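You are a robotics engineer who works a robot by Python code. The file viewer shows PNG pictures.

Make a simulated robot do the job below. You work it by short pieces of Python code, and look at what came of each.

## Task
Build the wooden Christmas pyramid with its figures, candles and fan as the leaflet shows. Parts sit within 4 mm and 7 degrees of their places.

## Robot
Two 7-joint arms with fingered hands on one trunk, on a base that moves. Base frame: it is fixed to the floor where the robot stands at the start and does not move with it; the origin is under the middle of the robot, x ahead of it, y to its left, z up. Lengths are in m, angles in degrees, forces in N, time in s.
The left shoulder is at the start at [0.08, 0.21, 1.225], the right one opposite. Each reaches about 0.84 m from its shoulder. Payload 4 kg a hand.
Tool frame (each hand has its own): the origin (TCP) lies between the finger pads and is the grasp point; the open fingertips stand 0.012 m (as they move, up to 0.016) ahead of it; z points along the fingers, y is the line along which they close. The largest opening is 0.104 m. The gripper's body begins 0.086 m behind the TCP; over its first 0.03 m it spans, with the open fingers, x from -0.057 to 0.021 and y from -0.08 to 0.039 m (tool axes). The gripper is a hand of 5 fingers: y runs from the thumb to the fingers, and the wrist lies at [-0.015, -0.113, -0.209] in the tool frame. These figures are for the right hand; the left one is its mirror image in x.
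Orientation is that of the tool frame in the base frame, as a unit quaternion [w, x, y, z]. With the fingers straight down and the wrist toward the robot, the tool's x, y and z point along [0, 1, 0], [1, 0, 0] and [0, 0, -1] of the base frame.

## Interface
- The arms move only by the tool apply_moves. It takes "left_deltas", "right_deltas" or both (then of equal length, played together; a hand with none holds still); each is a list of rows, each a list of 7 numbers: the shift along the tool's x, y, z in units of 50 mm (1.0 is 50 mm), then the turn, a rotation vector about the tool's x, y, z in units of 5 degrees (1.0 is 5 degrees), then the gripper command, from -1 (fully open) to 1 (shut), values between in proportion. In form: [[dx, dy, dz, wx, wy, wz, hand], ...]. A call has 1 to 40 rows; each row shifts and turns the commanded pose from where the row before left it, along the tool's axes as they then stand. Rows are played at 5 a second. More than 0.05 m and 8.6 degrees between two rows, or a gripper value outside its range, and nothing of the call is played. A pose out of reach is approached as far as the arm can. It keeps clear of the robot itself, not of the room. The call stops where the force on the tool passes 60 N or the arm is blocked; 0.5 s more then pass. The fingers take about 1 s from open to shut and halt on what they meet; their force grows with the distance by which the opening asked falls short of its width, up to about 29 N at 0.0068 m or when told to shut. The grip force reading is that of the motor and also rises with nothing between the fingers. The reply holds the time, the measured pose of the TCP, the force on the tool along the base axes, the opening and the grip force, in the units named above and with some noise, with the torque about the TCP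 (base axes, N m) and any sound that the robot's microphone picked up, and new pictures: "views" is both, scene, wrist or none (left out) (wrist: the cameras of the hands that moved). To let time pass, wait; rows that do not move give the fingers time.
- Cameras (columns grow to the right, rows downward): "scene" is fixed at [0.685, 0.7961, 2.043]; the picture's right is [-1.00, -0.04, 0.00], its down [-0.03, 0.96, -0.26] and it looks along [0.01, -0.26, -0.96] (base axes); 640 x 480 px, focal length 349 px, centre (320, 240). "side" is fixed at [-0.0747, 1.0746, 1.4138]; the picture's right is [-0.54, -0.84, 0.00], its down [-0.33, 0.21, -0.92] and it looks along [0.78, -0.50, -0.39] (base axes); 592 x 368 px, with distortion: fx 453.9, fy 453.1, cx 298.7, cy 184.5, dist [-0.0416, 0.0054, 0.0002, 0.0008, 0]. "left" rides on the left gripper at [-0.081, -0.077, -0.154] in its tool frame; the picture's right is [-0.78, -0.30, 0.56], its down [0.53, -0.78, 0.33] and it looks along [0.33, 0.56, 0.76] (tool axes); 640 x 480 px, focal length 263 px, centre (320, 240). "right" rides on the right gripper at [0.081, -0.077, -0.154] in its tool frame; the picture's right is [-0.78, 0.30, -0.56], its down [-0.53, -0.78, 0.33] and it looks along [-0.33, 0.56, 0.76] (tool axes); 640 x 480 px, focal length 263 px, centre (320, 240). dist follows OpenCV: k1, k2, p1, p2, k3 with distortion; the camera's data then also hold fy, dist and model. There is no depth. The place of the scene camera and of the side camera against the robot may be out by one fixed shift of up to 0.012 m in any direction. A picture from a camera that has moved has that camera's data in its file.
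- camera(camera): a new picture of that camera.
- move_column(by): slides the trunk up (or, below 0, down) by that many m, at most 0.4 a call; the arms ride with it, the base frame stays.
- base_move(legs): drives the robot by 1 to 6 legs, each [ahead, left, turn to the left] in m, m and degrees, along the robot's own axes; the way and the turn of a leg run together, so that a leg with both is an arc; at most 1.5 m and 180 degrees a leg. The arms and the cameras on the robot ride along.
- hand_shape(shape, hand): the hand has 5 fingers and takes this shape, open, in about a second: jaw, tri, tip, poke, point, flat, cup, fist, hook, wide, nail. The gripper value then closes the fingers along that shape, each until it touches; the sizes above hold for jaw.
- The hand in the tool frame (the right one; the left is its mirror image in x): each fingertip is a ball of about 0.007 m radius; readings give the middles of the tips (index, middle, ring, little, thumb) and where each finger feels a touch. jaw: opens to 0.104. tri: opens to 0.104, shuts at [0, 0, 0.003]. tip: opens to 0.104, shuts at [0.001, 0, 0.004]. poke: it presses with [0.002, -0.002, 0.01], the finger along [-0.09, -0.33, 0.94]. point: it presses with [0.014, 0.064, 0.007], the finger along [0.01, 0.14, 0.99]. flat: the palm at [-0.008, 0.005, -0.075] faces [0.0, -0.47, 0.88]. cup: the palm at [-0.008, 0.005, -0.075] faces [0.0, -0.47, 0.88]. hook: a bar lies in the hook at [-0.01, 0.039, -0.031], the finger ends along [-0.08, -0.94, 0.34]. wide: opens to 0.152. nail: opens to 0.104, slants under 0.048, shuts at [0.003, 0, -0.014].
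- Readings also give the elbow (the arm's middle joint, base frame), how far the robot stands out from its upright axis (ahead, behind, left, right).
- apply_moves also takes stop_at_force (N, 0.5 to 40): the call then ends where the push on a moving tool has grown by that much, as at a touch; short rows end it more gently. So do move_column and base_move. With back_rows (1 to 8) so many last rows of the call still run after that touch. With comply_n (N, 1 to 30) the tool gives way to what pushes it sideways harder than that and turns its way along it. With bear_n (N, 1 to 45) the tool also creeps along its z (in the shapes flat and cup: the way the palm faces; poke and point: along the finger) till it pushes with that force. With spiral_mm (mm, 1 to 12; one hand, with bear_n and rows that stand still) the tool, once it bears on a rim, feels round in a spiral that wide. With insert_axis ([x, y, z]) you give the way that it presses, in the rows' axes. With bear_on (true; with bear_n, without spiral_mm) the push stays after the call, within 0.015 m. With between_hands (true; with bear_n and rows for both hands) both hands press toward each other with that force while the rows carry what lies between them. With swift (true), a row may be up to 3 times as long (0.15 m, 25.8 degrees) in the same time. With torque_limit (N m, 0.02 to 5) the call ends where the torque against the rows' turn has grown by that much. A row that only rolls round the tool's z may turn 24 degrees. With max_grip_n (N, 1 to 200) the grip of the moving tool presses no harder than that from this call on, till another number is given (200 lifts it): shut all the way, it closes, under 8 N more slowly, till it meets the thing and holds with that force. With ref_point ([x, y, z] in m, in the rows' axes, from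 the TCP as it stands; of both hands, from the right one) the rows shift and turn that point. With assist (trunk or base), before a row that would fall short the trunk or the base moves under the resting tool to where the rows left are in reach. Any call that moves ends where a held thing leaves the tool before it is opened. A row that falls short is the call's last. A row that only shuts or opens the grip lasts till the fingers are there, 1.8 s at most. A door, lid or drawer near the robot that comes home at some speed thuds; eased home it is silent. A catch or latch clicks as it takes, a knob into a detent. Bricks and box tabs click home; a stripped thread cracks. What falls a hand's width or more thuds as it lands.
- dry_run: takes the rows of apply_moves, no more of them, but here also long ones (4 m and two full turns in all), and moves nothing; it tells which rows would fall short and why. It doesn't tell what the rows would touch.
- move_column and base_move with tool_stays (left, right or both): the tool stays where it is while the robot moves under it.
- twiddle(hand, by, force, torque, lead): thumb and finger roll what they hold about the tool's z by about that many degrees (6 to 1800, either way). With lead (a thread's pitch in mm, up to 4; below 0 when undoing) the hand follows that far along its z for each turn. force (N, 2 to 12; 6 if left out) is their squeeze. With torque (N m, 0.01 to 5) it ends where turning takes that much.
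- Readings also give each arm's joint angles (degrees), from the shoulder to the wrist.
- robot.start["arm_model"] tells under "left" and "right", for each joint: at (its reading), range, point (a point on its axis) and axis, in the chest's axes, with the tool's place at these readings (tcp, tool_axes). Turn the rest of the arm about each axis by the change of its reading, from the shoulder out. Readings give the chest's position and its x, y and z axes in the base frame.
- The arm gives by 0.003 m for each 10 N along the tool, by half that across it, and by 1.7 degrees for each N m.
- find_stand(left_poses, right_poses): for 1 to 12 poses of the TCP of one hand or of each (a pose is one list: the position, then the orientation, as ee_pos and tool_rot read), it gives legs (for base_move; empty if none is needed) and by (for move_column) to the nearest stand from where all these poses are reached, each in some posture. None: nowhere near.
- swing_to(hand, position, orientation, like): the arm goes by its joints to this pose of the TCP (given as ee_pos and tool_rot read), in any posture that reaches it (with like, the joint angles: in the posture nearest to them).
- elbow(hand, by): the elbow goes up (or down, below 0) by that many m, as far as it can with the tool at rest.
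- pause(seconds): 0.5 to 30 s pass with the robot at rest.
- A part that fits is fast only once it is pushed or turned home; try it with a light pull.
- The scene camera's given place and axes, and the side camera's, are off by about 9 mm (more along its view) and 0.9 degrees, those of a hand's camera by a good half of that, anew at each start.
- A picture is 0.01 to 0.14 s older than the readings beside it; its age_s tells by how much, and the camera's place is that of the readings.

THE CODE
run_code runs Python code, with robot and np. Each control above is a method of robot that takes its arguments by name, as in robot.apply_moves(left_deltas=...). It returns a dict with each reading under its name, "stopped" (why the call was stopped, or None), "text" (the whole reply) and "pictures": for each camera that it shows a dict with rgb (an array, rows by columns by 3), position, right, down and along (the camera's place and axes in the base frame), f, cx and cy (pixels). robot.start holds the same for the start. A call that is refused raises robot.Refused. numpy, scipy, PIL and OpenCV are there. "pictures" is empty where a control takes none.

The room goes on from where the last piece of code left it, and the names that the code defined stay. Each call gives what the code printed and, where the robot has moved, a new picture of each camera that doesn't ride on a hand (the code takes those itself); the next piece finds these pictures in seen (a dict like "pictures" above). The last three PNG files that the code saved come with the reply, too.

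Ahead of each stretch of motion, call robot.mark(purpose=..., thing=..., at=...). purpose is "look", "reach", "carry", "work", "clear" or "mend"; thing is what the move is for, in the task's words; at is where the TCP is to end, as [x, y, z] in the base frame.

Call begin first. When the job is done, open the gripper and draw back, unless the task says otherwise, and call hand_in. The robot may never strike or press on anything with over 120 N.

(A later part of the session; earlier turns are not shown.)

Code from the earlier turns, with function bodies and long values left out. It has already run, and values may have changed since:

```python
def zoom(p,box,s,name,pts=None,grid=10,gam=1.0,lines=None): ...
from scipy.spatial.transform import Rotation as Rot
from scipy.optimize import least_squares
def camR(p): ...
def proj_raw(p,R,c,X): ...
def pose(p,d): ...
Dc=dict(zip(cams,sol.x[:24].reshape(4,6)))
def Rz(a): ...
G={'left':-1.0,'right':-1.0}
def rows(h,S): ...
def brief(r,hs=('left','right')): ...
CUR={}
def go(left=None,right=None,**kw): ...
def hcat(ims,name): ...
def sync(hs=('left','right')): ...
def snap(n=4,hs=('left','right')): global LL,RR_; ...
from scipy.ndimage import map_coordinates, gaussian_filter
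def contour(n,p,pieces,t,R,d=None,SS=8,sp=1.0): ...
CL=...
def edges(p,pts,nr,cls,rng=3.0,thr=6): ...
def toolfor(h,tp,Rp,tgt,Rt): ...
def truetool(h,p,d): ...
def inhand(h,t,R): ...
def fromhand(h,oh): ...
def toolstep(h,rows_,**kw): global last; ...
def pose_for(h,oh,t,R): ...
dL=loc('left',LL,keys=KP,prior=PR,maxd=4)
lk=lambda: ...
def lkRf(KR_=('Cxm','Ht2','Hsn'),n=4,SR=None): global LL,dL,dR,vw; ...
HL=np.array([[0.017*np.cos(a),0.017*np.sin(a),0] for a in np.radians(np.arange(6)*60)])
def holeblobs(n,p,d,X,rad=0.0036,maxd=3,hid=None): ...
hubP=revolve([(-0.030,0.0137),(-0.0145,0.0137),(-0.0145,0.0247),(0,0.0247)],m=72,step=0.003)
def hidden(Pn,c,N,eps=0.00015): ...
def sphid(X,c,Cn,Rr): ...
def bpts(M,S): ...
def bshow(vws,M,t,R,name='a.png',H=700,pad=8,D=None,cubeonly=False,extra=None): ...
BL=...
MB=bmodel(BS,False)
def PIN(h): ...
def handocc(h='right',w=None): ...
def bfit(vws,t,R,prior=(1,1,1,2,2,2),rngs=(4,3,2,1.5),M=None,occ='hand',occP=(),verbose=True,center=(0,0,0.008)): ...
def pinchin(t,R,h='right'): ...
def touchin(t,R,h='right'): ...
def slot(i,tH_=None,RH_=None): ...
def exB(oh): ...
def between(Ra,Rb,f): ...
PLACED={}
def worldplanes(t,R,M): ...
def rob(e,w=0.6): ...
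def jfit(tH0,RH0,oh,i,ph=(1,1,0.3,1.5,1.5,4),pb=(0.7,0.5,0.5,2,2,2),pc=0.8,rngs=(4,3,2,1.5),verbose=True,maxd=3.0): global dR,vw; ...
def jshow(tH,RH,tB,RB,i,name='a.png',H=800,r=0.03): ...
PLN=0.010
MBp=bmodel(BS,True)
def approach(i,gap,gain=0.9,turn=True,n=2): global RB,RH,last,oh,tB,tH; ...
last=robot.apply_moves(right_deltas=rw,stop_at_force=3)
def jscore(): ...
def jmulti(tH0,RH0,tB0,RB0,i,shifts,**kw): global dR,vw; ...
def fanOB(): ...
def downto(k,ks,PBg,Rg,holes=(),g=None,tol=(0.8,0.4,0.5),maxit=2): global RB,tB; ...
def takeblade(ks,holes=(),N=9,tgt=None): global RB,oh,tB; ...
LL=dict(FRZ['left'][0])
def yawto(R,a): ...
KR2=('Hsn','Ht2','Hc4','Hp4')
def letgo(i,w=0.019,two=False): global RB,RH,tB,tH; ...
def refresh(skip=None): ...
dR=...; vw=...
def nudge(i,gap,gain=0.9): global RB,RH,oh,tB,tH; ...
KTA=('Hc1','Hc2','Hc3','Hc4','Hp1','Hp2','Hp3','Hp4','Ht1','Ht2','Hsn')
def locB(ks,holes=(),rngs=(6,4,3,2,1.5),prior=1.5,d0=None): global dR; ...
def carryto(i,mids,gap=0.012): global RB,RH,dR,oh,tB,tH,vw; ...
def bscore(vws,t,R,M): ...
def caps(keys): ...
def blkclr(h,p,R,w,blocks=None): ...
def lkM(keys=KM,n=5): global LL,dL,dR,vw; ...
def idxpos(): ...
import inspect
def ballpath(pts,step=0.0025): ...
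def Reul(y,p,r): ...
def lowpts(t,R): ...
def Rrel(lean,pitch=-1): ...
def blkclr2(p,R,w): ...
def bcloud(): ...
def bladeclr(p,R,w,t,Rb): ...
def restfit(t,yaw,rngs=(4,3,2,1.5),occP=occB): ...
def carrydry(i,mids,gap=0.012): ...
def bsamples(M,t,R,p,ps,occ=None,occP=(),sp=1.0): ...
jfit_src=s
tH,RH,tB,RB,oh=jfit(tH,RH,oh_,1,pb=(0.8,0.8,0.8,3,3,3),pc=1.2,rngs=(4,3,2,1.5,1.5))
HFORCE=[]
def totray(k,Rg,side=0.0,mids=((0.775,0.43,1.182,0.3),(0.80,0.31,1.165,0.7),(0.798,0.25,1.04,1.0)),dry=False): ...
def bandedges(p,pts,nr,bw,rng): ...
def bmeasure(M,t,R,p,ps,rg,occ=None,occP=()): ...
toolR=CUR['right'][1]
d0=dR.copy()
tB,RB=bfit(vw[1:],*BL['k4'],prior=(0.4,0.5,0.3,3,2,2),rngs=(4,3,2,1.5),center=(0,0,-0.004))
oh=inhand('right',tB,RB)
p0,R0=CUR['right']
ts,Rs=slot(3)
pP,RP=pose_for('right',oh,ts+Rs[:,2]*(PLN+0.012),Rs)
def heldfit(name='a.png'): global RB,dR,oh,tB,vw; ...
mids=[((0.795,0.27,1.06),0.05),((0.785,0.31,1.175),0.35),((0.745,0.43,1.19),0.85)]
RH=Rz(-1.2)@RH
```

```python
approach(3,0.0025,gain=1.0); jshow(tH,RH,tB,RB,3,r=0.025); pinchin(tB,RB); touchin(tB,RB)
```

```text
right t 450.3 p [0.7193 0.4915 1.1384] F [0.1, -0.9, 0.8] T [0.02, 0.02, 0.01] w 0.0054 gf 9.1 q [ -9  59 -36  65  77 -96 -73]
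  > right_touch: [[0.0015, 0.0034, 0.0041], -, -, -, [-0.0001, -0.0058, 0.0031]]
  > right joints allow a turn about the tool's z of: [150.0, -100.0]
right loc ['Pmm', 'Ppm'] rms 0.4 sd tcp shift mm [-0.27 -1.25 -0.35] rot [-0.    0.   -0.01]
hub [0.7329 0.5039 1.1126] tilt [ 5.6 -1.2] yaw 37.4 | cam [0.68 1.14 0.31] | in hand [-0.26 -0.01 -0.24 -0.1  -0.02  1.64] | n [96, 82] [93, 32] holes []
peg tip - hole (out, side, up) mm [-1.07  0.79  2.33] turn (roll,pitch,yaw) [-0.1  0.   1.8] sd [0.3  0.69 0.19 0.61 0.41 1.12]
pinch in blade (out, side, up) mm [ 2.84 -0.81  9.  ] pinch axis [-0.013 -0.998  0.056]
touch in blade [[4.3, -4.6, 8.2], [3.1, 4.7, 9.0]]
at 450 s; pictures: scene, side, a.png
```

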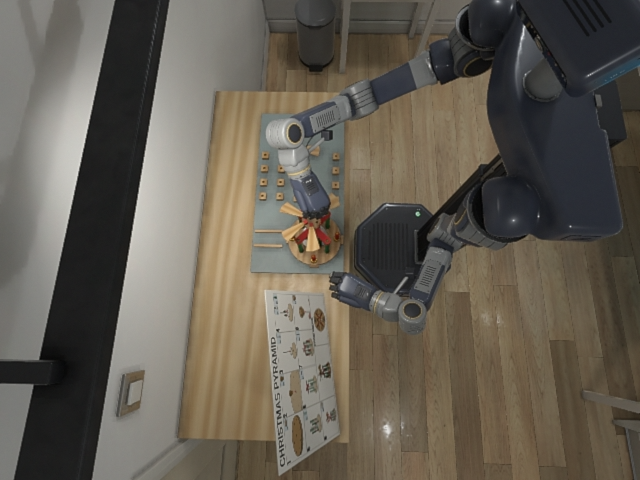

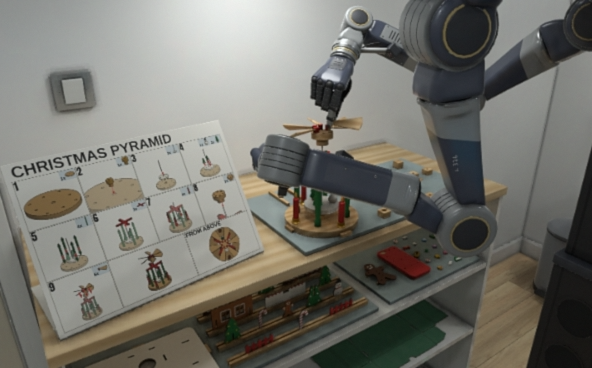

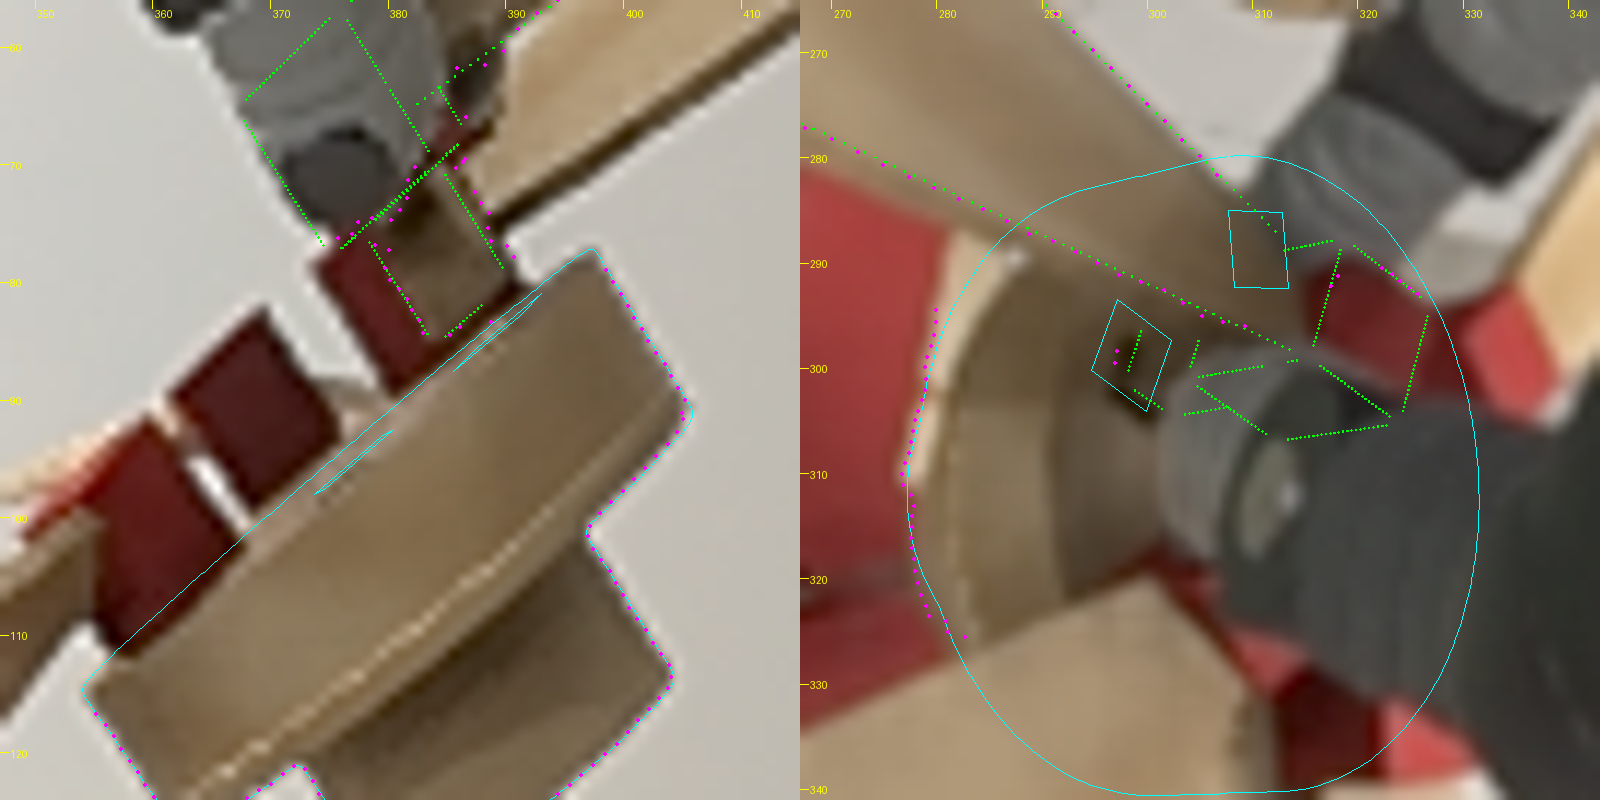

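```python
a=zoom(RR_,(268,272,345,345),12,None,gam=0.55); b=zoom(LL,(362,55,402,95),21.9,None,gam=0.55); hcat([b,a],'a.png')
print(hubP); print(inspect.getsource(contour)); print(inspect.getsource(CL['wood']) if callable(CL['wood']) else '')
```

```text
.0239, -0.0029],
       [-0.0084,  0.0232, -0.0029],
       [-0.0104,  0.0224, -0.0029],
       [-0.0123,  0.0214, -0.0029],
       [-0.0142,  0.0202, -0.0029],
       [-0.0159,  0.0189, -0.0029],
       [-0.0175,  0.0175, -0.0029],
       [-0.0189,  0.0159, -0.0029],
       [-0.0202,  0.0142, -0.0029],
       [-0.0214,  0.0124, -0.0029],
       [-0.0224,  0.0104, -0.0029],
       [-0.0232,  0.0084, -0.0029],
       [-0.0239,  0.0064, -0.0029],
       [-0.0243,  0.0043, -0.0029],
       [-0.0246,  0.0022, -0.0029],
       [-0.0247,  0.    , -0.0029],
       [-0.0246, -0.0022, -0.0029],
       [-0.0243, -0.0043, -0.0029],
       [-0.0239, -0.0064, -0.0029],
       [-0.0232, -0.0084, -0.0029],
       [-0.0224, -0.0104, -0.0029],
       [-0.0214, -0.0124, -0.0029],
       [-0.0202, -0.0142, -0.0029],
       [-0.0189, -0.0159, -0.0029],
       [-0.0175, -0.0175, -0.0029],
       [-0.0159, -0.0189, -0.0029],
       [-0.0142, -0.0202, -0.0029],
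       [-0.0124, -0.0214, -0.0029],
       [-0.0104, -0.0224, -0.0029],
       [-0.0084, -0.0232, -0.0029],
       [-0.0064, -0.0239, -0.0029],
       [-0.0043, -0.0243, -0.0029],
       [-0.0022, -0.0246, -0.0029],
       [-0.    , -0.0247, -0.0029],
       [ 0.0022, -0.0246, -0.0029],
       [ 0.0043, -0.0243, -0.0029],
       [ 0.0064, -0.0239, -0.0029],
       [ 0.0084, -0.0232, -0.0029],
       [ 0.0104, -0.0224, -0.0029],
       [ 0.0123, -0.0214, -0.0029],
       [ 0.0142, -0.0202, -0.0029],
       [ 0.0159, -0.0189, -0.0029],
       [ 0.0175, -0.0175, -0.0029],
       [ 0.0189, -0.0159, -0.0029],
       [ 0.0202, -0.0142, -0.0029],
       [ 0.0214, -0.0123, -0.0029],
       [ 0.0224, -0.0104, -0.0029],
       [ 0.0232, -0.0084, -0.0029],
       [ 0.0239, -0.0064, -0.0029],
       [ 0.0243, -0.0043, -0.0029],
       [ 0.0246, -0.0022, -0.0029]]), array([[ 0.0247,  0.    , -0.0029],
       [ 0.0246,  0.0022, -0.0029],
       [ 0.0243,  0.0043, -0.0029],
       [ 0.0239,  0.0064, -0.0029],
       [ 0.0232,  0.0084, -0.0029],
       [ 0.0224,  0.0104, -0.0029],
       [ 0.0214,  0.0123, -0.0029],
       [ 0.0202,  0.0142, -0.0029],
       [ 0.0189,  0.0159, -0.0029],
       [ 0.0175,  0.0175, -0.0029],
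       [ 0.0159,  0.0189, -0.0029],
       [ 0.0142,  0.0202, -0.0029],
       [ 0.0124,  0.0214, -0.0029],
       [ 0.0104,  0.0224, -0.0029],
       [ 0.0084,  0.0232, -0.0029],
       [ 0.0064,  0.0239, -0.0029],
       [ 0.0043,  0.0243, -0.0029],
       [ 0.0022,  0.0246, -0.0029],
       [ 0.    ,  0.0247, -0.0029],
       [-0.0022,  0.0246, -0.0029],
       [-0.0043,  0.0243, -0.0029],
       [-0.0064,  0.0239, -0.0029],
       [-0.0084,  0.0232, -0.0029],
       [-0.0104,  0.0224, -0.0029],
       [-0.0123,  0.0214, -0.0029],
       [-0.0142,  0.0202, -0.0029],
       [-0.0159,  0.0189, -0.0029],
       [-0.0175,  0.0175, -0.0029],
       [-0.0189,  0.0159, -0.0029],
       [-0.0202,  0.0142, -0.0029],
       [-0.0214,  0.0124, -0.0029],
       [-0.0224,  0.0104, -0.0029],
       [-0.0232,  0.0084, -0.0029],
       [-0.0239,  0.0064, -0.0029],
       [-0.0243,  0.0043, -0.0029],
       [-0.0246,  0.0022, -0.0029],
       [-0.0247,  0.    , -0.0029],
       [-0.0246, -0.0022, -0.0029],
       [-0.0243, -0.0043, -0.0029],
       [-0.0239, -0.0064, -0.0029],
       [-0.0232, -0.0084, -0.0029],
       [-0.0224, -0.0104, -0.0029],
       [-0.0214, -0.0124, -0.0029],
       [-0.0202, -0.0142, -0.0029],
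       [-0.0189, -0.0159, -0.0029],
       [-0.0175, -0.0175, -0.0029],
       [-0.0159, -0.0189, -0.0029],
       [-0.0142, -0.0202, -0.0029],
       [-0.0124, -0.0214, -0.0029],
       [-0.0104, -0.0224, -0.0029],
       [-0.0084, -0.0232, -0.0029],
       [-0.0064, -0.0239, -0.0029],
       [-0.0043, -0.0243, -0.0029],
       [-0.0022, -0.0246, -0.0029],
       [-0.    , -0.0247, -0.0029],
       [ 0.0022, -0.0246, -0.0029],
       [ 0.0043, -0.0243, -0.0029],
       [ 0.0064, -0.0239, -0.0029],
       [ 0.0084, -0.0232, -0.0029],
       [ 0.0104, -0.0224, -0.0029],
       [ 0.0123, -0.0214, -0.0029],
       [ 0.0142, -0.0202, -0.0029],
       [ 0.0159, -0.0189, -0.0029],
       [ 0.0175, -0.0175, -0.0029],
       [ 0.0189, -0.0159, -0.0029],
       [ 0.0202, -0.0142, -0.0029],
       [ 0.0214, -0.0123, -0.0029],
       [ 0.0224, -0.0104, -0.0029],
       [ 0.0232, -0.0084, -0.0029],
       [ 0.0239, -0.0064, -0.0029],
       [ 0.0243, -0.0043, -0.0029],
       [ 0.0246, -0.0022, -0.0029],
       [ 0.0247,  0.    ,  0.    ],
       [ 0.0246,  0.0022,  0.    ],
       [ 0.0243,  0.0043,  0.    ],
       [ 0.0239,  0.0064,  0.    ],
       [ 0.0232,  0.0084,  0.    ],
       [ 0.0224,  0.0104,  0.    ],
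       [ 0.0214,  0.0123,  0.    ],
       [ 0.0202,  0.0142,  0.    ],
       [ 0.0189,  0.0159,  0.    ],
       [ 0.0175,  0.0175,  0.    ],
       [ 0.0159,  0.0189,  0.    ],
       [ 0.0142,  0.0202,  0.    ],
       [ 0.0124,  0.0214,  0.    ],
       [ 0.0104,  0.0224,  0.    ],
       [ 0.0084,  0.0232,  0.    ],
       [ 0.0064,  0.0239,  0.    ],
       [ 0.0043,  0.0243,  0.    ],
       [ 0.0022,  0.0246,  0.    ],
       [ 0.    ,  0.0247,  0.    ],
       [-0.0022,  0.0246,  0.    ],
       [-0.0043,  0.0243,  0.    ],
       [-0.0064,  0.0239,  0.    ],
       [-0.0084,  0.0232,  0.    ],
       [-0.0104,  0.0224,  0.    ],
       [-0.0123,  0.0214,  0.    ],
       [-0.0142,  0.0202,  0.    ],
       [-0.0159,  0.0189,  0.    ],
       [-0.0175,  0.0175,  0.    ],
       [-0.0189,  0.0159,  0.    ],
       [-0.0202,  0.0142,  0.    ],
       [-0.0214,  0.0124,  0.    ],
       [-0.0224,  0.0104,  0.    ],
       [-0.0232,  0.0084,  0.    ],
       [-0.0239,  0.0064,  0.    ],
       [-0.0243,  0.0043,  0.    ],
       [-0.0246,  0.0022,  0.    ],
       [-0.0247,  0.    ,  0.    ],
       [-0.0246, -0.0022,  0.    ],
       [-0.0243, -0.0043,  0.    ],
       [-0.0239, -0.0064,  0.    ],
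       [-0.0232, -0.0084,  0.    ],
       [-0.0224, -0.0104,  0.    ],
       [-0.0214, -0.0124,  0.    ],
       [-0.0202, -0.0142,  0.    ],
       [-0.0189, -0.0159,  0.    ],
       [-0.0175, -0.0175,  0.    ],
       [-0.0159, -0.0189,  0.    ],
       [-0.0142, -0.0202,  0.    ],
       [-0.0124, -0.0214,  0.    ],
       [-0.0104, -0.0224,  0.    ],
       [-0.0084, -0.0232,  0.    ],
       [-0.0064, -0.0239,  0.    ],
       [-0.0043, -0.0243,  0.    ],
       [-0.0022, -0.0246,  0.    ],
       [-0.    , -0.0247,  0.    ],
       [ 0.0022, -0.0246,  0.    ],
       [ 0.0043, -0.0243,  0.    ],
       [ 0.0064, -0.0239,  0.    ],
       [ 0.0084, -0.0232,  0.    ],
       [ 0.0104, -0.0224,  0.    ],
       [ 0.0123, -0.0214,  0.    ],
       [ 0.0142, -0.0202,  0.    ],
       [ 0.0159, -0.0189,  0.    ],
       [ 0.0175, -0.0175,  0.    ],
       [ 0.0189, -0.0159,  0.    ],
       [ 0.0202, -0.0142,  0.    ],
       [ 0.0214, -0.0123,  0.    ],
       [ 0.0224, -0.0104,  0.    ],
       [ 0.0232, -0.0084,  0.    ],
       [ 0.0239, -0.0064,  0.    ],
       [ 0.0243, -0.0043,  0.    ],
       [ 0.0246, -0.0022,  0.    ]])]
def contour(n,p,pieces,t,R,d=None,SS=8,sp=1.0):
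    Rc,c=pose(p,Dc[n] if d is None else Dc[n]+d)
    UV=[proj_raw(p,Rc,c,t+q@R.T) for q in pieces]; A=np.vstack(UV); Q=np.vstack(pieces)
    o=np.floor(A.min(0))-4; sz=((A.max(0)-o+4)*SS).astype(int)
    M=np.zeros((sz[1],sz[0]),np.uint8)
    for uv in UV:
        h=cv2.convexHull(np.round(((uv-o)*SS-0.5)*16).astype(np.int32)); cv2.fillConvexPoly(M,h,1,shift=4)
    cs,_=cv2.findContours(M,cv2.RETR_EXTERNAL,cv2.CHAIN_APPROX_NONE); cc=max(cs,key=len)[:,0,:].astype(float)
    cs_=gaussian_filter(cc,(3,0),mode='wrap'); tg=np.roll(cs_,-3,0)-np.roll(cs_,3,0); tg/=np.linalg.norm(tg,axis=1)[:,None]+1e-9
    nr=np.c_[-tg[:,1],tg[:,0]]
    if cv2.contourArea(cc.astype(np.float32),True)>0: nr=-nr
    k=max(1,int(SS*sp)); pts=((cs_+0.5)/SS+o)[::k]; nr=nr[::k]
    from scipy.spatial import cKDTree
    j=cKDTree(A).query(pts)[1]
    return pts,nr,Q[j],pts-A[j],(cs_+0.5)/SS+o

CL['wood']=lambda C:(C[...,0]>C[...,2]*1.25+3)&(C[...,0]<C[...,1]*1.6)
at 450 s; pictures: a.png
```

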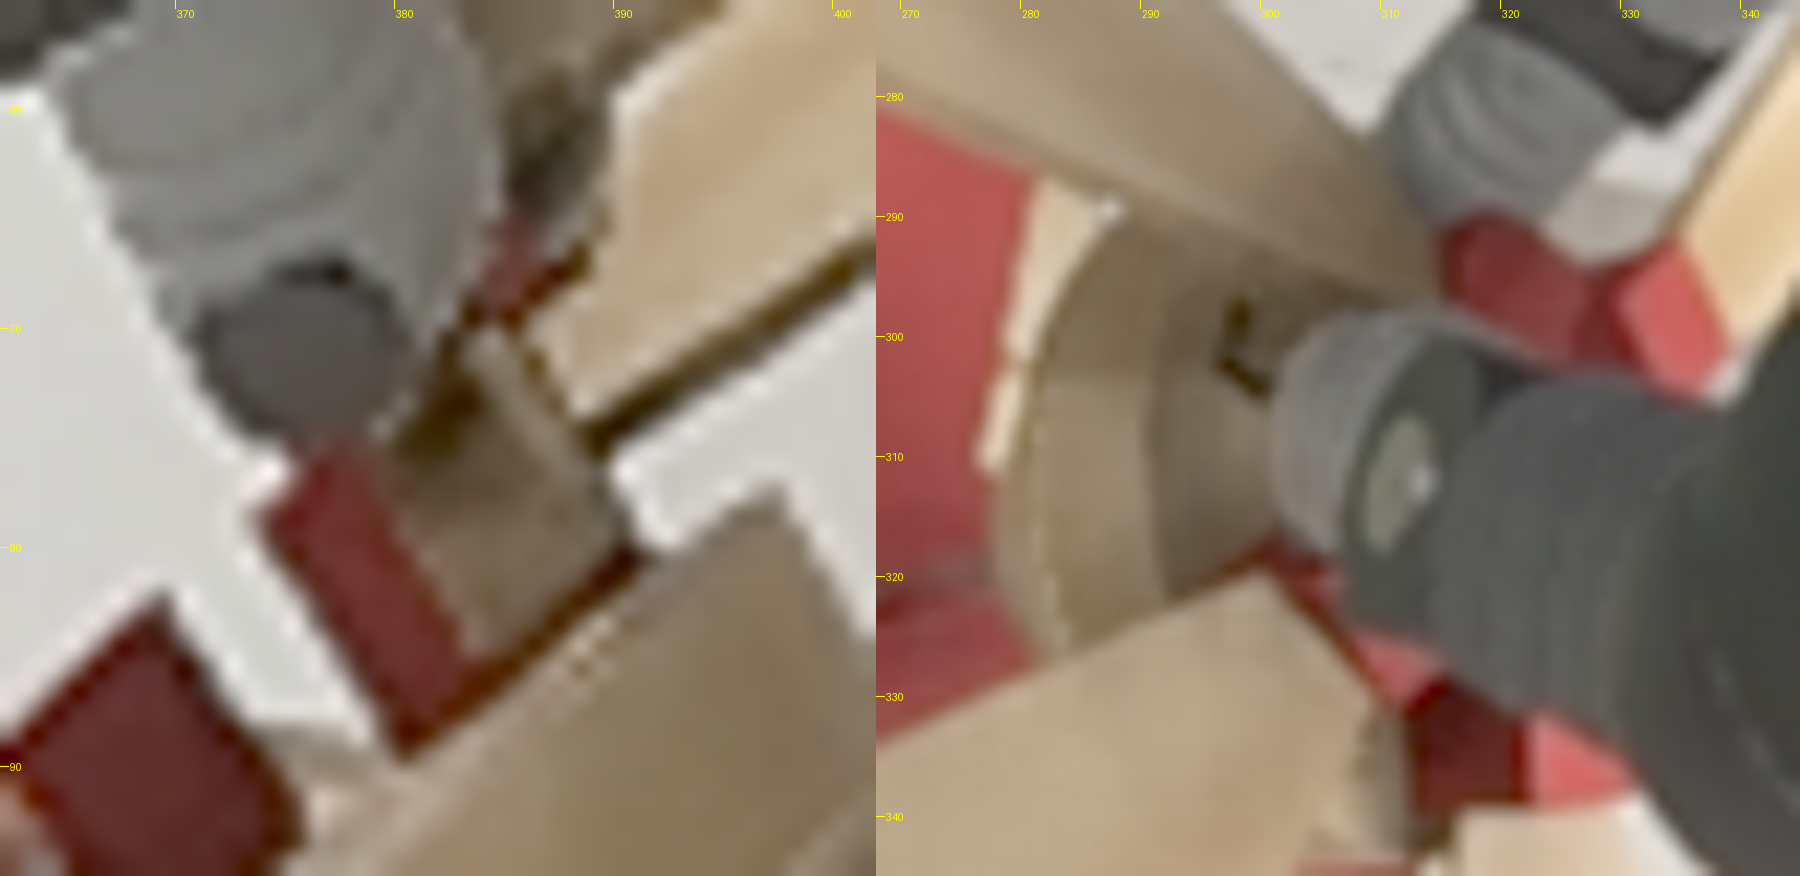

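```python
print([RR_['rgb'][v,u].tolist() for u,v in ((282,292),(286,298),(286,312),(279,317),(295,312),(273,300))])
CL['hubw']=lambda C:(C[...,0]>C[...,2]*1.25+3)&(C[...,0]<C[...,1]*1.6)&(C[...,0]<HUBMAX)
HUBMAX=150
s=jfit_src
s=s.replace("off,good=edges(p,pts,nr,'wood',min(rg,3))","off,good=edges(p,pts,nr,'wood' if p is LL else 'hubw',min(rg,4))")
s=s.replace("        X=tH+HL@RH.T; hv=","""        th2=np.radians(np.arange(0,360,3)); Q=np.c_[0.0247*np.cos(th2),0.0247*np.sin(th2),0*th2]; cl=RH.T@(psR[1]-tH); Q=Q[(Q[:,:2]@cl[:2])/0.0247/np.linalg.norm(cl[:2])>0.5]
        pts=proj_raw(RR_,*psR,tH+Q@RH.T); tg_=proj_raw(RR_,*psR,tH+(Q@Rz(1).T)@RH.T)-pts; nr=np.c_[tg_[:,1],-tg_[:,0]]; nr/=np.linalg.norm(nr,axis=1)[:,None]; nr*=np.sign(((pts-proj_raw(RR_,*psR,tH))*nr).sum(1))[:,None]
        off,good=edges(RR_,pts,nr,None,min(rg,3),7); good&=vis(tH+Q@RH.T,psR[1],0.0005)&(np.abs(off)<rg)
        h=HS[1]; HS[1]=(RR_,np.vstack([h[1],Q[good]]),np.vstack([h[2],nr[good]]),np.vstack([h[3],(pts+nr*(off[:,None]+0.1))[good]]),np.vstack([h[4],(pts+nr*off[:,None])[good]]))
        X=tH+HL@RH.T; hv=""")
jfit_src2=s; exec(s)
d0=dR.copy(); sv=(tH.copy(),RH.copy(),oh)
for sh in ((0,0,0),(-0.0007,-0.0011,-0.0003),(0,-0.002,0),(-0.002,-0.001,0)):
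    dR=d0+np.r_[camR(RR_).T@np.array(sh),0,0,0]
    r_=jfit(sv[0],sv[1],sv[2],3,ph=(0.6,0.6,0.2,1,1,1.5),pb=(0.3,0.3,0.3,1,1,2),pc=1.5,rngs=(4,3,2,1.5)); print(camR(RR_)@dR[:3]*1000)
tH,RH,tB,RB,oh=r_; jshow(tH,RH,tB,RB,3,r=0.025); pinchin(tB,RB)
```

```text
[[182, 155, 117], [68, 52, 32], [99, 79, 54], [98, 75, 52], [56, 44, 31], [128, 35, 33]]
hub [0.7331 0.5038 1.1126] tilt [ 5.4 -1. ] yaw 37.3 | cam [-2.5   0.93  0.08] | in hand [-0.11 -0.06 -0.    0.03 -0.07  0.19] | n [99, 81] [94, 58] holes []
peg tip - hole (out, side, up) mm [ 0.4  -1.62  2.1 ] turn (roll,pitch,yaw) [-0.4 -0.1  2.1] sd [0.22 0.49 0.18 0.61 0.4  1.01]
[-2.1067  0.8312  0.0498]
hub [0.7331 0.5038 1.1126] tilt [ 5.3 -1. ] yaw 37.4 | cam [-1.8   1.97  0.4 ] | in hand [-0.13 -0.06 -0.    0.03 -0.04  0.17] | n [99, 82] [93, 61] holes []
peg tip - hole (out, side, up) mm [ 0.41 -1.62  2.12] turn (roll,pitch,yaw) [-0.5 -0.1  2. ] sd [0.22 0.49 0.18 0.61 0.4  1.02]
[-2.1116  0.7675  0.0698]
hub [0.7332 0.5038 1.1126] tilt [ 5.3 -1. ] yaw 37.4 | cam [-2.37  2.68  0.11] | in hand [-0.14 -0.07 -0.02  0.04 -0.04  0.17] | n [101, 82] [92, 59] holes []
peg tip - hole (out, side, up) mm [ 0.43 -1.49  2.14] turn (roll,pitch,yaw) [-0.4 -0.1  2. ] sd [0.22 0.5  0.18 0.6  0.4  1.04]
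[-1.9751  0.5775  0.077 ]
hub [0.733  0.5039 1.1126] tilt [ 5.4 -1.1] yaw 37.3 | cam [-0.81  2.02  0.13] | in hand [-0.14 -0.07 -0.01  0.02 -0.03  0.18] | n [99, 82] [94, 58] holes []
peg tip - hole (out, side, up) mm [ 0.5  -1.81  2.12] turn (roll,pitch,yaw) [-0.3 -0.1  2.1] sd [0.21 0.49 0.18 0.61 0.39 1.04]
[-2.4183  0.9235  0.0994]
pinch in blade (out, side, up) mm [ 2.98 -0.74  9.  ] pinch axis [-0.016 -0.998  0.056]
at 450 s; pictures: a.png
```

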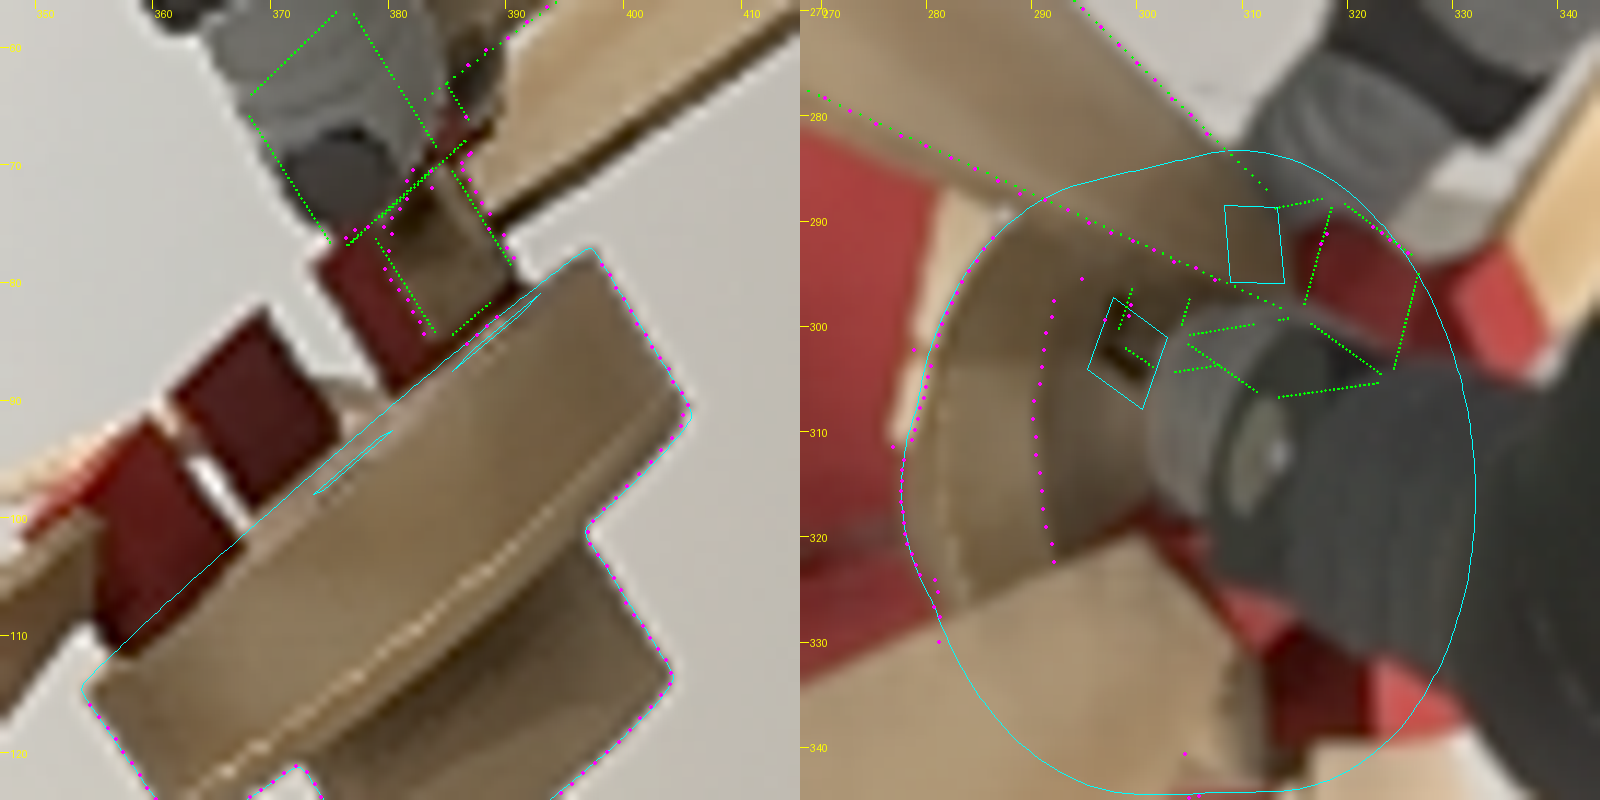

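```python
def jfit(tH0,RH0,oh,i,ph=(1,1,0.3,1.5,1.5,4),pb=(0.7,0.5,0.5,2,2,2),pc=0.8,rngs=(4,3,2,1.5),verbose=True,maxd=3.0):
    global dR,vw
    tB0,RB0=fromhand('right',oh); psL=pose(LL,Dc['left']+dL); Rr,cr=pose(RR_,Dc['right']+dR); c0=np.array([0.003,0,0.008]); d0=dR.copy(); occ0=handocc()
    J_=[k for k in PLACED if k!=i]; x=np.zeros(16+3*len(J_))
    pt_,Rt_=truetool('right',RR_,dR); mid0=pt_+Rt_@np.array(last['right_fingertips'])[[0,4]].mean(0); HELD=G['right']>0.99
    def U(x):
        RH=Rot.from_rotvec(np.radians(x[3:6])).as_matrix()@RH0; tH=tH0+x[:3]/1000; sh=x[12:15]/1000
        RB=RB0@Rot.from_rotvec(np.radians(x[9:12])).as_matrix(); tB=tB0+sh+RB0@(x[6:9]/1000+c0)-RB@c0
        return tH,RH,tB,RB,(Rr,cr+sh)
    def SB(x,n,tH,RH):
        ts,Rs=slot(J_[n],tH,RH); R=Rs@Rot.from_rotvec(np.radians(x[16+3*n:19+3*n]+[0,2.8,0])).as_matrix(); return ts+Rs@[0,0,-0.005]+R@[0,0,0.0053],R
    for rg in rngs:
        tH,RH,tB,RB,psR=U(x); occ=(occ0[0]+x[12:15]/1000,occ0[1]); dcur=d0+np.r_[Rr.T@x[12:15]/1000,0,0,0]
        PLs=[worldplanes(*SB(x,n,tH,RH),MB) for n in range(len(J_))]; pl=sum(PLs,[])
        th=np.arange(24)*np.pi/12; disc=np.vstack([np.c_[np.cos(th),np.sin(th),0*th,0*th+0.0245],[0,0,1,-0.0003],[0,0,-1,0.0145]]); n=disc[:,:3]@RH.T; disc=np.c_[n,disc[:,3]+n@tH]
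        D=[(p,ps,*bmeasure(MBp,tB,RB,p,ps,rg,occ,pl+[disc])) for p,ps in ((LL,psL),(RR_,psR))]
        own=worldplanes(tB,RB,MBp); allp=pl+own
        DS=[(n,k,*bmeasure(MB,*SB(x,n,tH,RH),p,ps,min(rg+1,5) if rg>2 else rg,(occ[0],occ[1]+0.001),sum(PLs[:n]+PLs[n+1:],[])+own+[disc])) for n in range(len(J_)) for k,(p,ps) in enumerate(((LL,psL),(RR_,psR)))] if USESB else []
        def vis(X,c,eps=-0.0007):
            ok=~sphid(X,c,*occ)
            for N in allp: ok&=~hidden(X,c,N,eps=eps)
            return ok
        HS=[]
        for n_,p,d,ps in (('left',LL,dL,psL),('right',RR_,dcur,psR)):
            pts,nr,Q,dl,_=contour(n_,p,hubP,tH,RH,d); off,good=edges(p,pts,nr,'wood' if p is LL else 'hubw',min(rg,4)); good&=vis(tH+Q@RH.T,ps[1])&(Q[:,2]<-0.001)
            HS.append((p,Q[good],nr[good],(pts+nr*off[:,None]-dl)[good],(pts+nr*off[:,None])[good]))
        def lineedges(Q,dQ,ctr,thr,occl=True):
            pts=proj_raw(RR_,*psR,tH+Q@RH.T); tg_=proj_raw(RR_,*psR,tH+(Q+dQ)@RH.T)-pts; nr=np.c_[tg_[:,1],-tg_[:,0]]; nr/=np.linalg.norm(nr,axis=1)[:,None]; nr*=np.sign(((pts-proj_raw(RR_,*psR,tH+RH@ctr))*nr).sum(1))[:,None]
            img=255*(RR_['rgb'].astype(float).mean(2)/255)**0.6; s=np.arange(-min(rg,2.5),min(rg,2.5)+0.01,0.125)
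            C=[map_coordinates(img,[pts[:,1:2]+nr[:,1:2]*(s+e)-0.5,pts[:,0:1]+nr[:,0:1]*(s+e)-0.5],order=3) for e in (-0.5,0.5)]; g=C[1]-C[0]; j=(g*np.exp(-0.5*(s/4)**2)).argmax(1)
            good=(g[np.arange(len(g)),j]>thr)&(j>0)&(j<len(s)-1)
            if occl: good&=vis(tH+Q@RH.T,psR[1],0.0)
            return Q[good],nr[good],(pts+nr*s[j][:,None])[good]
        th2=np.radians(np.arange(0,360,3)); Q=np.c_[0.0247*np.cos(th2),0.0247*np.sin(th2),0*th2]; cl=RH.T@(psR[1]-tH); Q=Q[(Q[:,:2]@cl[:2])/0.0247/np.linalg.norm(cl[:2])>0.5]
        RIM=lineedges(Q,Q@Rz(1).T-Q,np.zeros(3),4)
        HE=[]
        for ax,sg,lo,hi in HEDGES:
            u=np.linspace(lo,hi,6)/1000; q=np.zeros((6,3)); q[:,ax]=sg*HSZ; q[:,1-ax]=u; dq=np.zeros(3); dq[1-ax]=0.0005
            HE.append(lineedges(HL[i]+q@Rz(60*i).T,Rz(60*i)@dq,HL[i],3,occl=False))
        X=tH+HL@RH.T; hv=[j for j in range(6) if j in HFORCE or j not in PLACED and vis(X[j]+np.array([[0,0,0],[0.004,0,0],[-0.004,0,0],[0,0.004,0],[0,-0.004,0]])+[0,0,0.0003],psR[1],0).all()]
        o={j:u for j,u in holeblobs('right',RR_,dcur,X,maxd=maxd if rg==rngs[0] else 2).items() if j in hv}
        def f(x,rep=False):
            tH,RH,tB,RB,psR=U(x); out=[]; R_={}
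            for (p,_,S,tg),ps,nm in zip(D,(psL,psR),'LR'):
                if len(S): e=((proj_raw(p,*ps,tB+bpts(MBp,S)@RB.T)-tg)*S[:,4:6]).sum(1); out.append(rob(e/0.4)); R_['bl'+nm]=e
            for n,k,S,tg in DS:
                if len(S): t,R=SB(x,n,tH,RH); e=((proj_raw((LL,RR_)[k],*(psL,psR)[k],t+bpts(MB,S)@R.T)-tg)*S[:,4:6]).sum(1); out.append(rob(e/0.5,0.25)); R_['s%d%s'%(J_[n],'LR'[k])]=e
            for (p,Q,nr,tg,_),ps,nm in zip(HS,(psL,psR),'LR'):
                if len(Q): e=((proj_raw(p,*ps,tH+Q@RH.T)-tg)*nr).sum(1)-0.1; out.append(rob(e/0.35,0.6 if p is LL else 0.4)); R_['hub'+nm]=e
            for (Q,nr,tg),w,nm in zip([RIM]+HE,[0.3]+[1.0]*len(HE),['rim','h0','h1','h2','h3']):
                if len(Q): e=((proj_raw(RR_,*psR,tH+Q@RH.T)-tg)*nr).sum(1); out.append(rob(e/0.35,w)); R_[nm]=e
            if o: e=(proj_raw(RR_,*psR,tH+HL[list(o)]@RH.T)-np.array(list(o.values()))).ravel(); out.append(rob(e/0.3,2)); R_['blob']=e
            if HELD: out.append([(RB[:,1]@(mid0+x[12:15]/1000-tB))*1000/0.2])
            if rep: return ' '.join('%s:%d %.2f/%.2f'%(k,len(e),np.median(e),np.median(np.abs(e))) for k,e in R_.items())
            return np.concatenate(out+[x/np.r_[ph,pb,[pc]*3,1,[1.5,1,2]*len(J_)]])
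        s=least_squares(f,x); x=s.x
    tH,RH,tB,RB,psR=U(x); dR=d0+np.r_[camR(RR_).T@x[12:15]/1000,0,0,0]; vw=[('left',LL,dL),('right',RR_,dR)]; jfit.D=D; jfit.o=o
    jfit.HS=[(*HS[k][:4],np.vstack([HS[k][4]]+[d[3] for d in DS if d[1]==k]+([RIM[2]]+[h[2] for h in HE] if k else []))) for k in (0,1)]; jfit.SB={J_[n]:SB(x,n,tH,RH) for n in range(len(J_))}
    def rel(x):
        tH,RH,tB,RB,_=U(x); ts,Rs=slot(i,tH,RH); return np.r_[Rs.T@(tB-PLN*RB[:,2]-ts)*1000,np.degrees(Rot.from_matrix(Rs.T@RB).as_rotvec())]
    e=rel(x); J=np.array([(rel(x+np.eye(len(x))[k]*0.01)-e)/0.01 for k in range(len(x))]).T; sd=np.sqrt(np.diag(J@np.linalg.inv(s.jac.T@s.jac)@J.T)); jfit.e=e
    if verbose:
        print('hub',tH.round(4),'tilt',np.degrees(RH[:2,2]).round(1),'yaw %.1f'%np.degrees(np.arctan2(RH[1,0],RH[0,0])),'| cam',x[12:15].round(2),'| in hand',x[6:12].round(2),'holes',list(o),'seated',dict(zip(J_,x[16:].reshape(-1,3).round(1).tolist())))
        print('  ',f(x,True))
        print('peg tip - hole (out, side, up) mm',e[:3].round(2),'turn (roll,pitch,yaw)',e[3:].round(1),'sd',sd.round(2))
    return tH,RH,tB,RB,inhand('right',tB,RB)
HSZ=0.003; d1=dR.copy(); sv=(tH.copy(),RH.copy(),oh)
for USESB,HEDGES,dy in ((True,[],0),(True,[],-4),(False,[(0,1,-2,2),(1,1,-1.5,2)],0),(True,[(0,1,-2,2),(1,1,-1.5,2)],-2)):
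    dR=d1.copy(); r_=jfit(sv[0],Rz(dy)@sv[1],sv[2],3,ph=(0.6,0.6,0.2,1,1,4),pb=(0.3,0.3,0.3,1,1,2),pc=1.5,rngs=(4,3,2,1.5))
tH,RH,tB,RB,oh=r_; jshow(tH,RH,tB,RB,3,r=0.032); pinchin(tB,RB)
```

```text
hub [0.733  0.504  1.1128] tilt [ 4.5 -0.3] yaw 36.3 | cam [ 0.05  0.1  -0.07] | in hand [-0.    0.04  0.06  0.01 -0.01  0.  ] holes [] seated {4: [0.6, -1.6, -0.5], 0: [-0.0, 0.1, 0.0], 5: [-0.2, -0.7, 0.4], 1: [-0.4, -0.1, 0.5]}
   blL:99 -0.16/0.21 blR:82 -0.11/0.12 s4L:57 0.06/0.23 s4R:106 -0.40/0.42 s0L:4 0.55/0.55 s5L:54 0.03/0.22 s5R:61 -0.16/0.19 s1L:111 -0.02/0.18 s1R:44 -0.10/0.15 hubL:93 -0.05/0.12 hubR:38 0.04/0.16 rim:19 -0.02/0.24
peg tip - hole (out, side, up) mm [ 0.41 -1.36  2.04] turn (roll,pitch,yaw) [-1.5 -0.3  3.1] sd [0.19 0.34 0.18 0.45 0.34 0.66]
hub [0.733  0.504  1.1128] tilt [ 4.6 -0.3] yaw 36.1 | cam [ 0.06  0.11 -0.08] | in hand [-0.    0.04  0.06  0.01 -0.03  0.  ] holes [] seated {4: [0.6, -1.6, -0.2], 0: [-0.0, 0.0, 0.0], 5: [-0.2, -0.8, 0.6], 1: [-0.4, -0.0, 0.7]}
   blL:99 -0.17/0.19 blR:82 -0.10/0.12 s4L:58 0.07/0.23 s4R:108 -0.38/0.41 s0L:2 0.54/0.54 s5L:54 0.08/0.17 s5R:60 -0.14/0.19 s1L:110 -0.03/0.17 s1R:44 -0.12/0.16 hubL:94 -0.05/0.12 hubR:39 0.04/0.17 rim:19 -0.00/0.24
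peg tip - hole (out, side, up) mm [ 0.41 -1.3   2.02] turn (roll,pitch,yaw) [-1.5 -0.3  3.3] sd [0.19 0.33 0.18 0.44 0.34 0.66]
hub [0.7329 0.504  1.1127] tilt [ 5.3 -1. ] yaw 33.6 | cam [0.07 0.09 0.  ] | in hand [-0.03  0.02  0.01 -0.02  0.01 -0.03] holes [] seated {4: [0.0, 0.0, 0.0], 0: [0.0, 0.0, 0.0], 5: [0.0, 0.0, 0.0], 1: [0.0, 0.0, 0.0]}
   blL:98 -0.15/0.19 blR:82 -0.10/0.12 hubL:94 -0.01/0.08 hubR:38 0.17/0.24 rim:19 0.26/0.39 h0:6 -0.09/0.13 h1:6 0.04/0.04
peg tip - hole (out, side, up) mm [ 0.38 -0.55  2.1 ] turn (roll,pitch,yaw) [-0.5 -0.1  5.8] sd [0.18 0.21 0.18 0.61 0.38 0.99]
hub [0.7329 0.504  1.1129] tilt [ 4.4 -0.1] yaw 35.4 | cam [ 0.41 -0.05 -0.17] | in hand [ 0.03  0.05  0.11  0.02 -0.04  0.04] holes [] seated {4: [-0.1, -1.2, 1.1], 0: [-0.0, 0.1, 0.0], 5: [-0.6, -1.0, 0.9], 1: [-0.4, -0.2, 1.2]}
   blL:98 -0.17/0.20 blR:82 -0.10/0.11 s4L:54 0.02/0.26 s4R:107 -0.38/0.39 s0L:1 0.27/0.27 s5L:53 0.09/0.19 s5R:59 -0.34/0.37 s1L:109 -0.05/0.15 s1R:45 0.02/0.17 hubL:92 -0.04/0.12 hubR:38 0.16/0.26 rim:18 -0.12/0.13 h0:6 -0.05/0.12 h1:6 0.12/0.12
peg tip - hole (out, side, up) mm [ 0.27 -0.68  1.98] turn (roll,pitch,yaw) [-1.6 -0.4  4. ] sd [0.17 0.2  0.17 0.45 0.33 0.54]
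pinch in blade (out, side, up) mm [ 2.95 -0.79  8.89] pinch axis [-0.016 -0.998  0.057]
at 450 s; pictures: a.png
```

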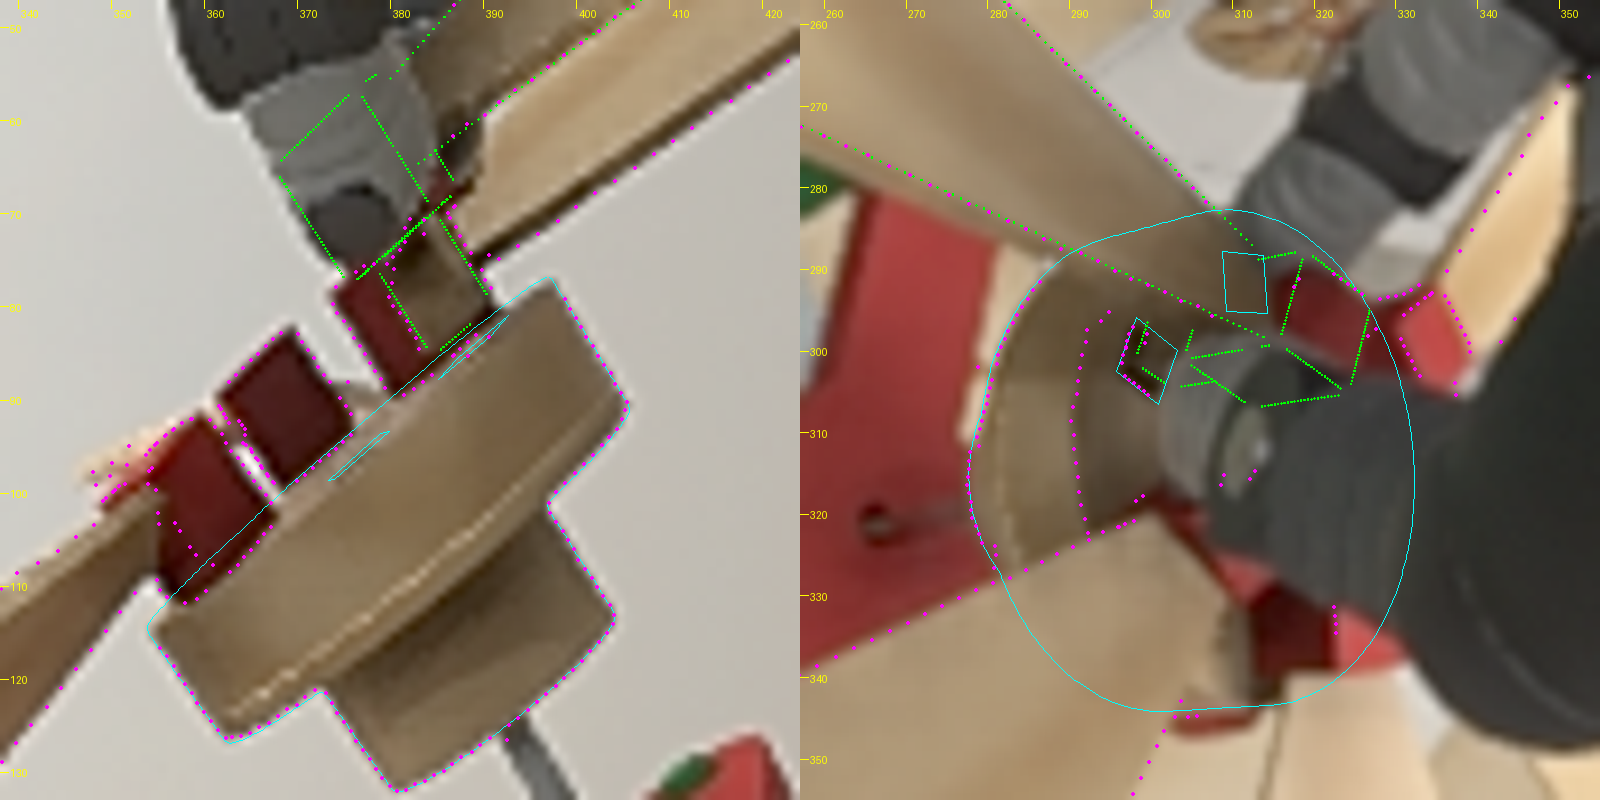

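```python
USESB=True; HEDGES=[(0,1,-2,2),(1,1,-1.0,2)]
def trim(i,gap,gain=1.0,gr=0.9):
    global tH,RH,tB,RB,oh,last
    ts,Rs=slot(i); sync(); tip=tB-PLN*RB[:,2]; tgt=tip+(ts+Rs[:,2]*gap-tip)*gain; Rt=between(RB,Rs,gr)
    p,R=toolfor('right',tB,RB,tgt+PLN*Rt[:,2],Rt); last=robot.apply_moves(right_deltas=rows('right',[(p,R,G['right'])])); sync(); brief(last,['right'])
    lkRf(KR2,6); refit(i)
def refit(i,**kw):
    global tH,RH,tB,RB,oh,dR,vw
    if dR is None: dR=np.zeros(6); vw=[('left',LL,dL),('right',RR_,dR)]
    tH,RH,tB,RB,oh=jfit(tH,RH,oh,i,**{**dict(ph=(0.6,0.6,0.2,1,1,1.5),pb=(0.3,0.3,0.3,0.7,0.7,1),pc=1.5,rngs=(4,3,2,1.5)),**kw}); jshow(tH,RH,tB,RB,i,r=0.025)
trim(3,0.0016)
```

```text
right t 451.0 p [0.7194 0.492  1.1382] F [0.4, 0.2, -0.4] T [-0.02, -0.03, -0.01] w 0.0047 gf 9.0 q [ -9  58 -37  69  74 -94 -69]
  > right_touch: [[0.0017, 0.0042, 0.0045], -, -, -, [0.0001, -0.006, 0.0032]]
  > right joints allow a turn about the tool's z of: [260.0, -110.0]
right loc ['Pmp', 'Pmm', 'Ppm'] rms 0.5 sd tcp shift mm [-0.34 -1.01 -0.2 ] rot [-0.  0. -0.]
hub [0.7328 0.5039 1.1128] tilt [ 4.2 -0.2] yaw 35.6 | cam [-1.57  1.94 -0.08] | in hand [-0.01 -0.03  0.11 -0.03  0.04  0.29] holes [] seated {4: [0.2, -0.3, 0.4], 0: [0.1, -0.1, -0.0], 5: [-0.4, -0.7, 0.5], 1: [-0.2, -0.3, 0.8]}
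   blL:86 -0.12/0.15 blR:81 -0.10/0.11 s4L:51 -0.04/0.15 s4R:97 -0.24/0.26 s0L:10 -0.17/0.34 s5L:53 0.16/0.28 s5R:55 -0.13/0.32 s1L:111 -0.06/0.21 s1R:42 0.15/0.26 hubL:92 -0.07/0.12 hubR:37 -0.06/0.19 rim:18 -0.25/0.32 h0:6 0.13/0.13 h1:6 0.10/0.10
peg tip - hole (out, side, up) mm [-0.59 -0.33  1.87] turn (roll,pitch,yaw) [-0.2 -0.1  0.1] sd [0.16 0.19 0.17 0.44 0.33 0.51]
at 451 s; pictures: scene, side, a.png
```

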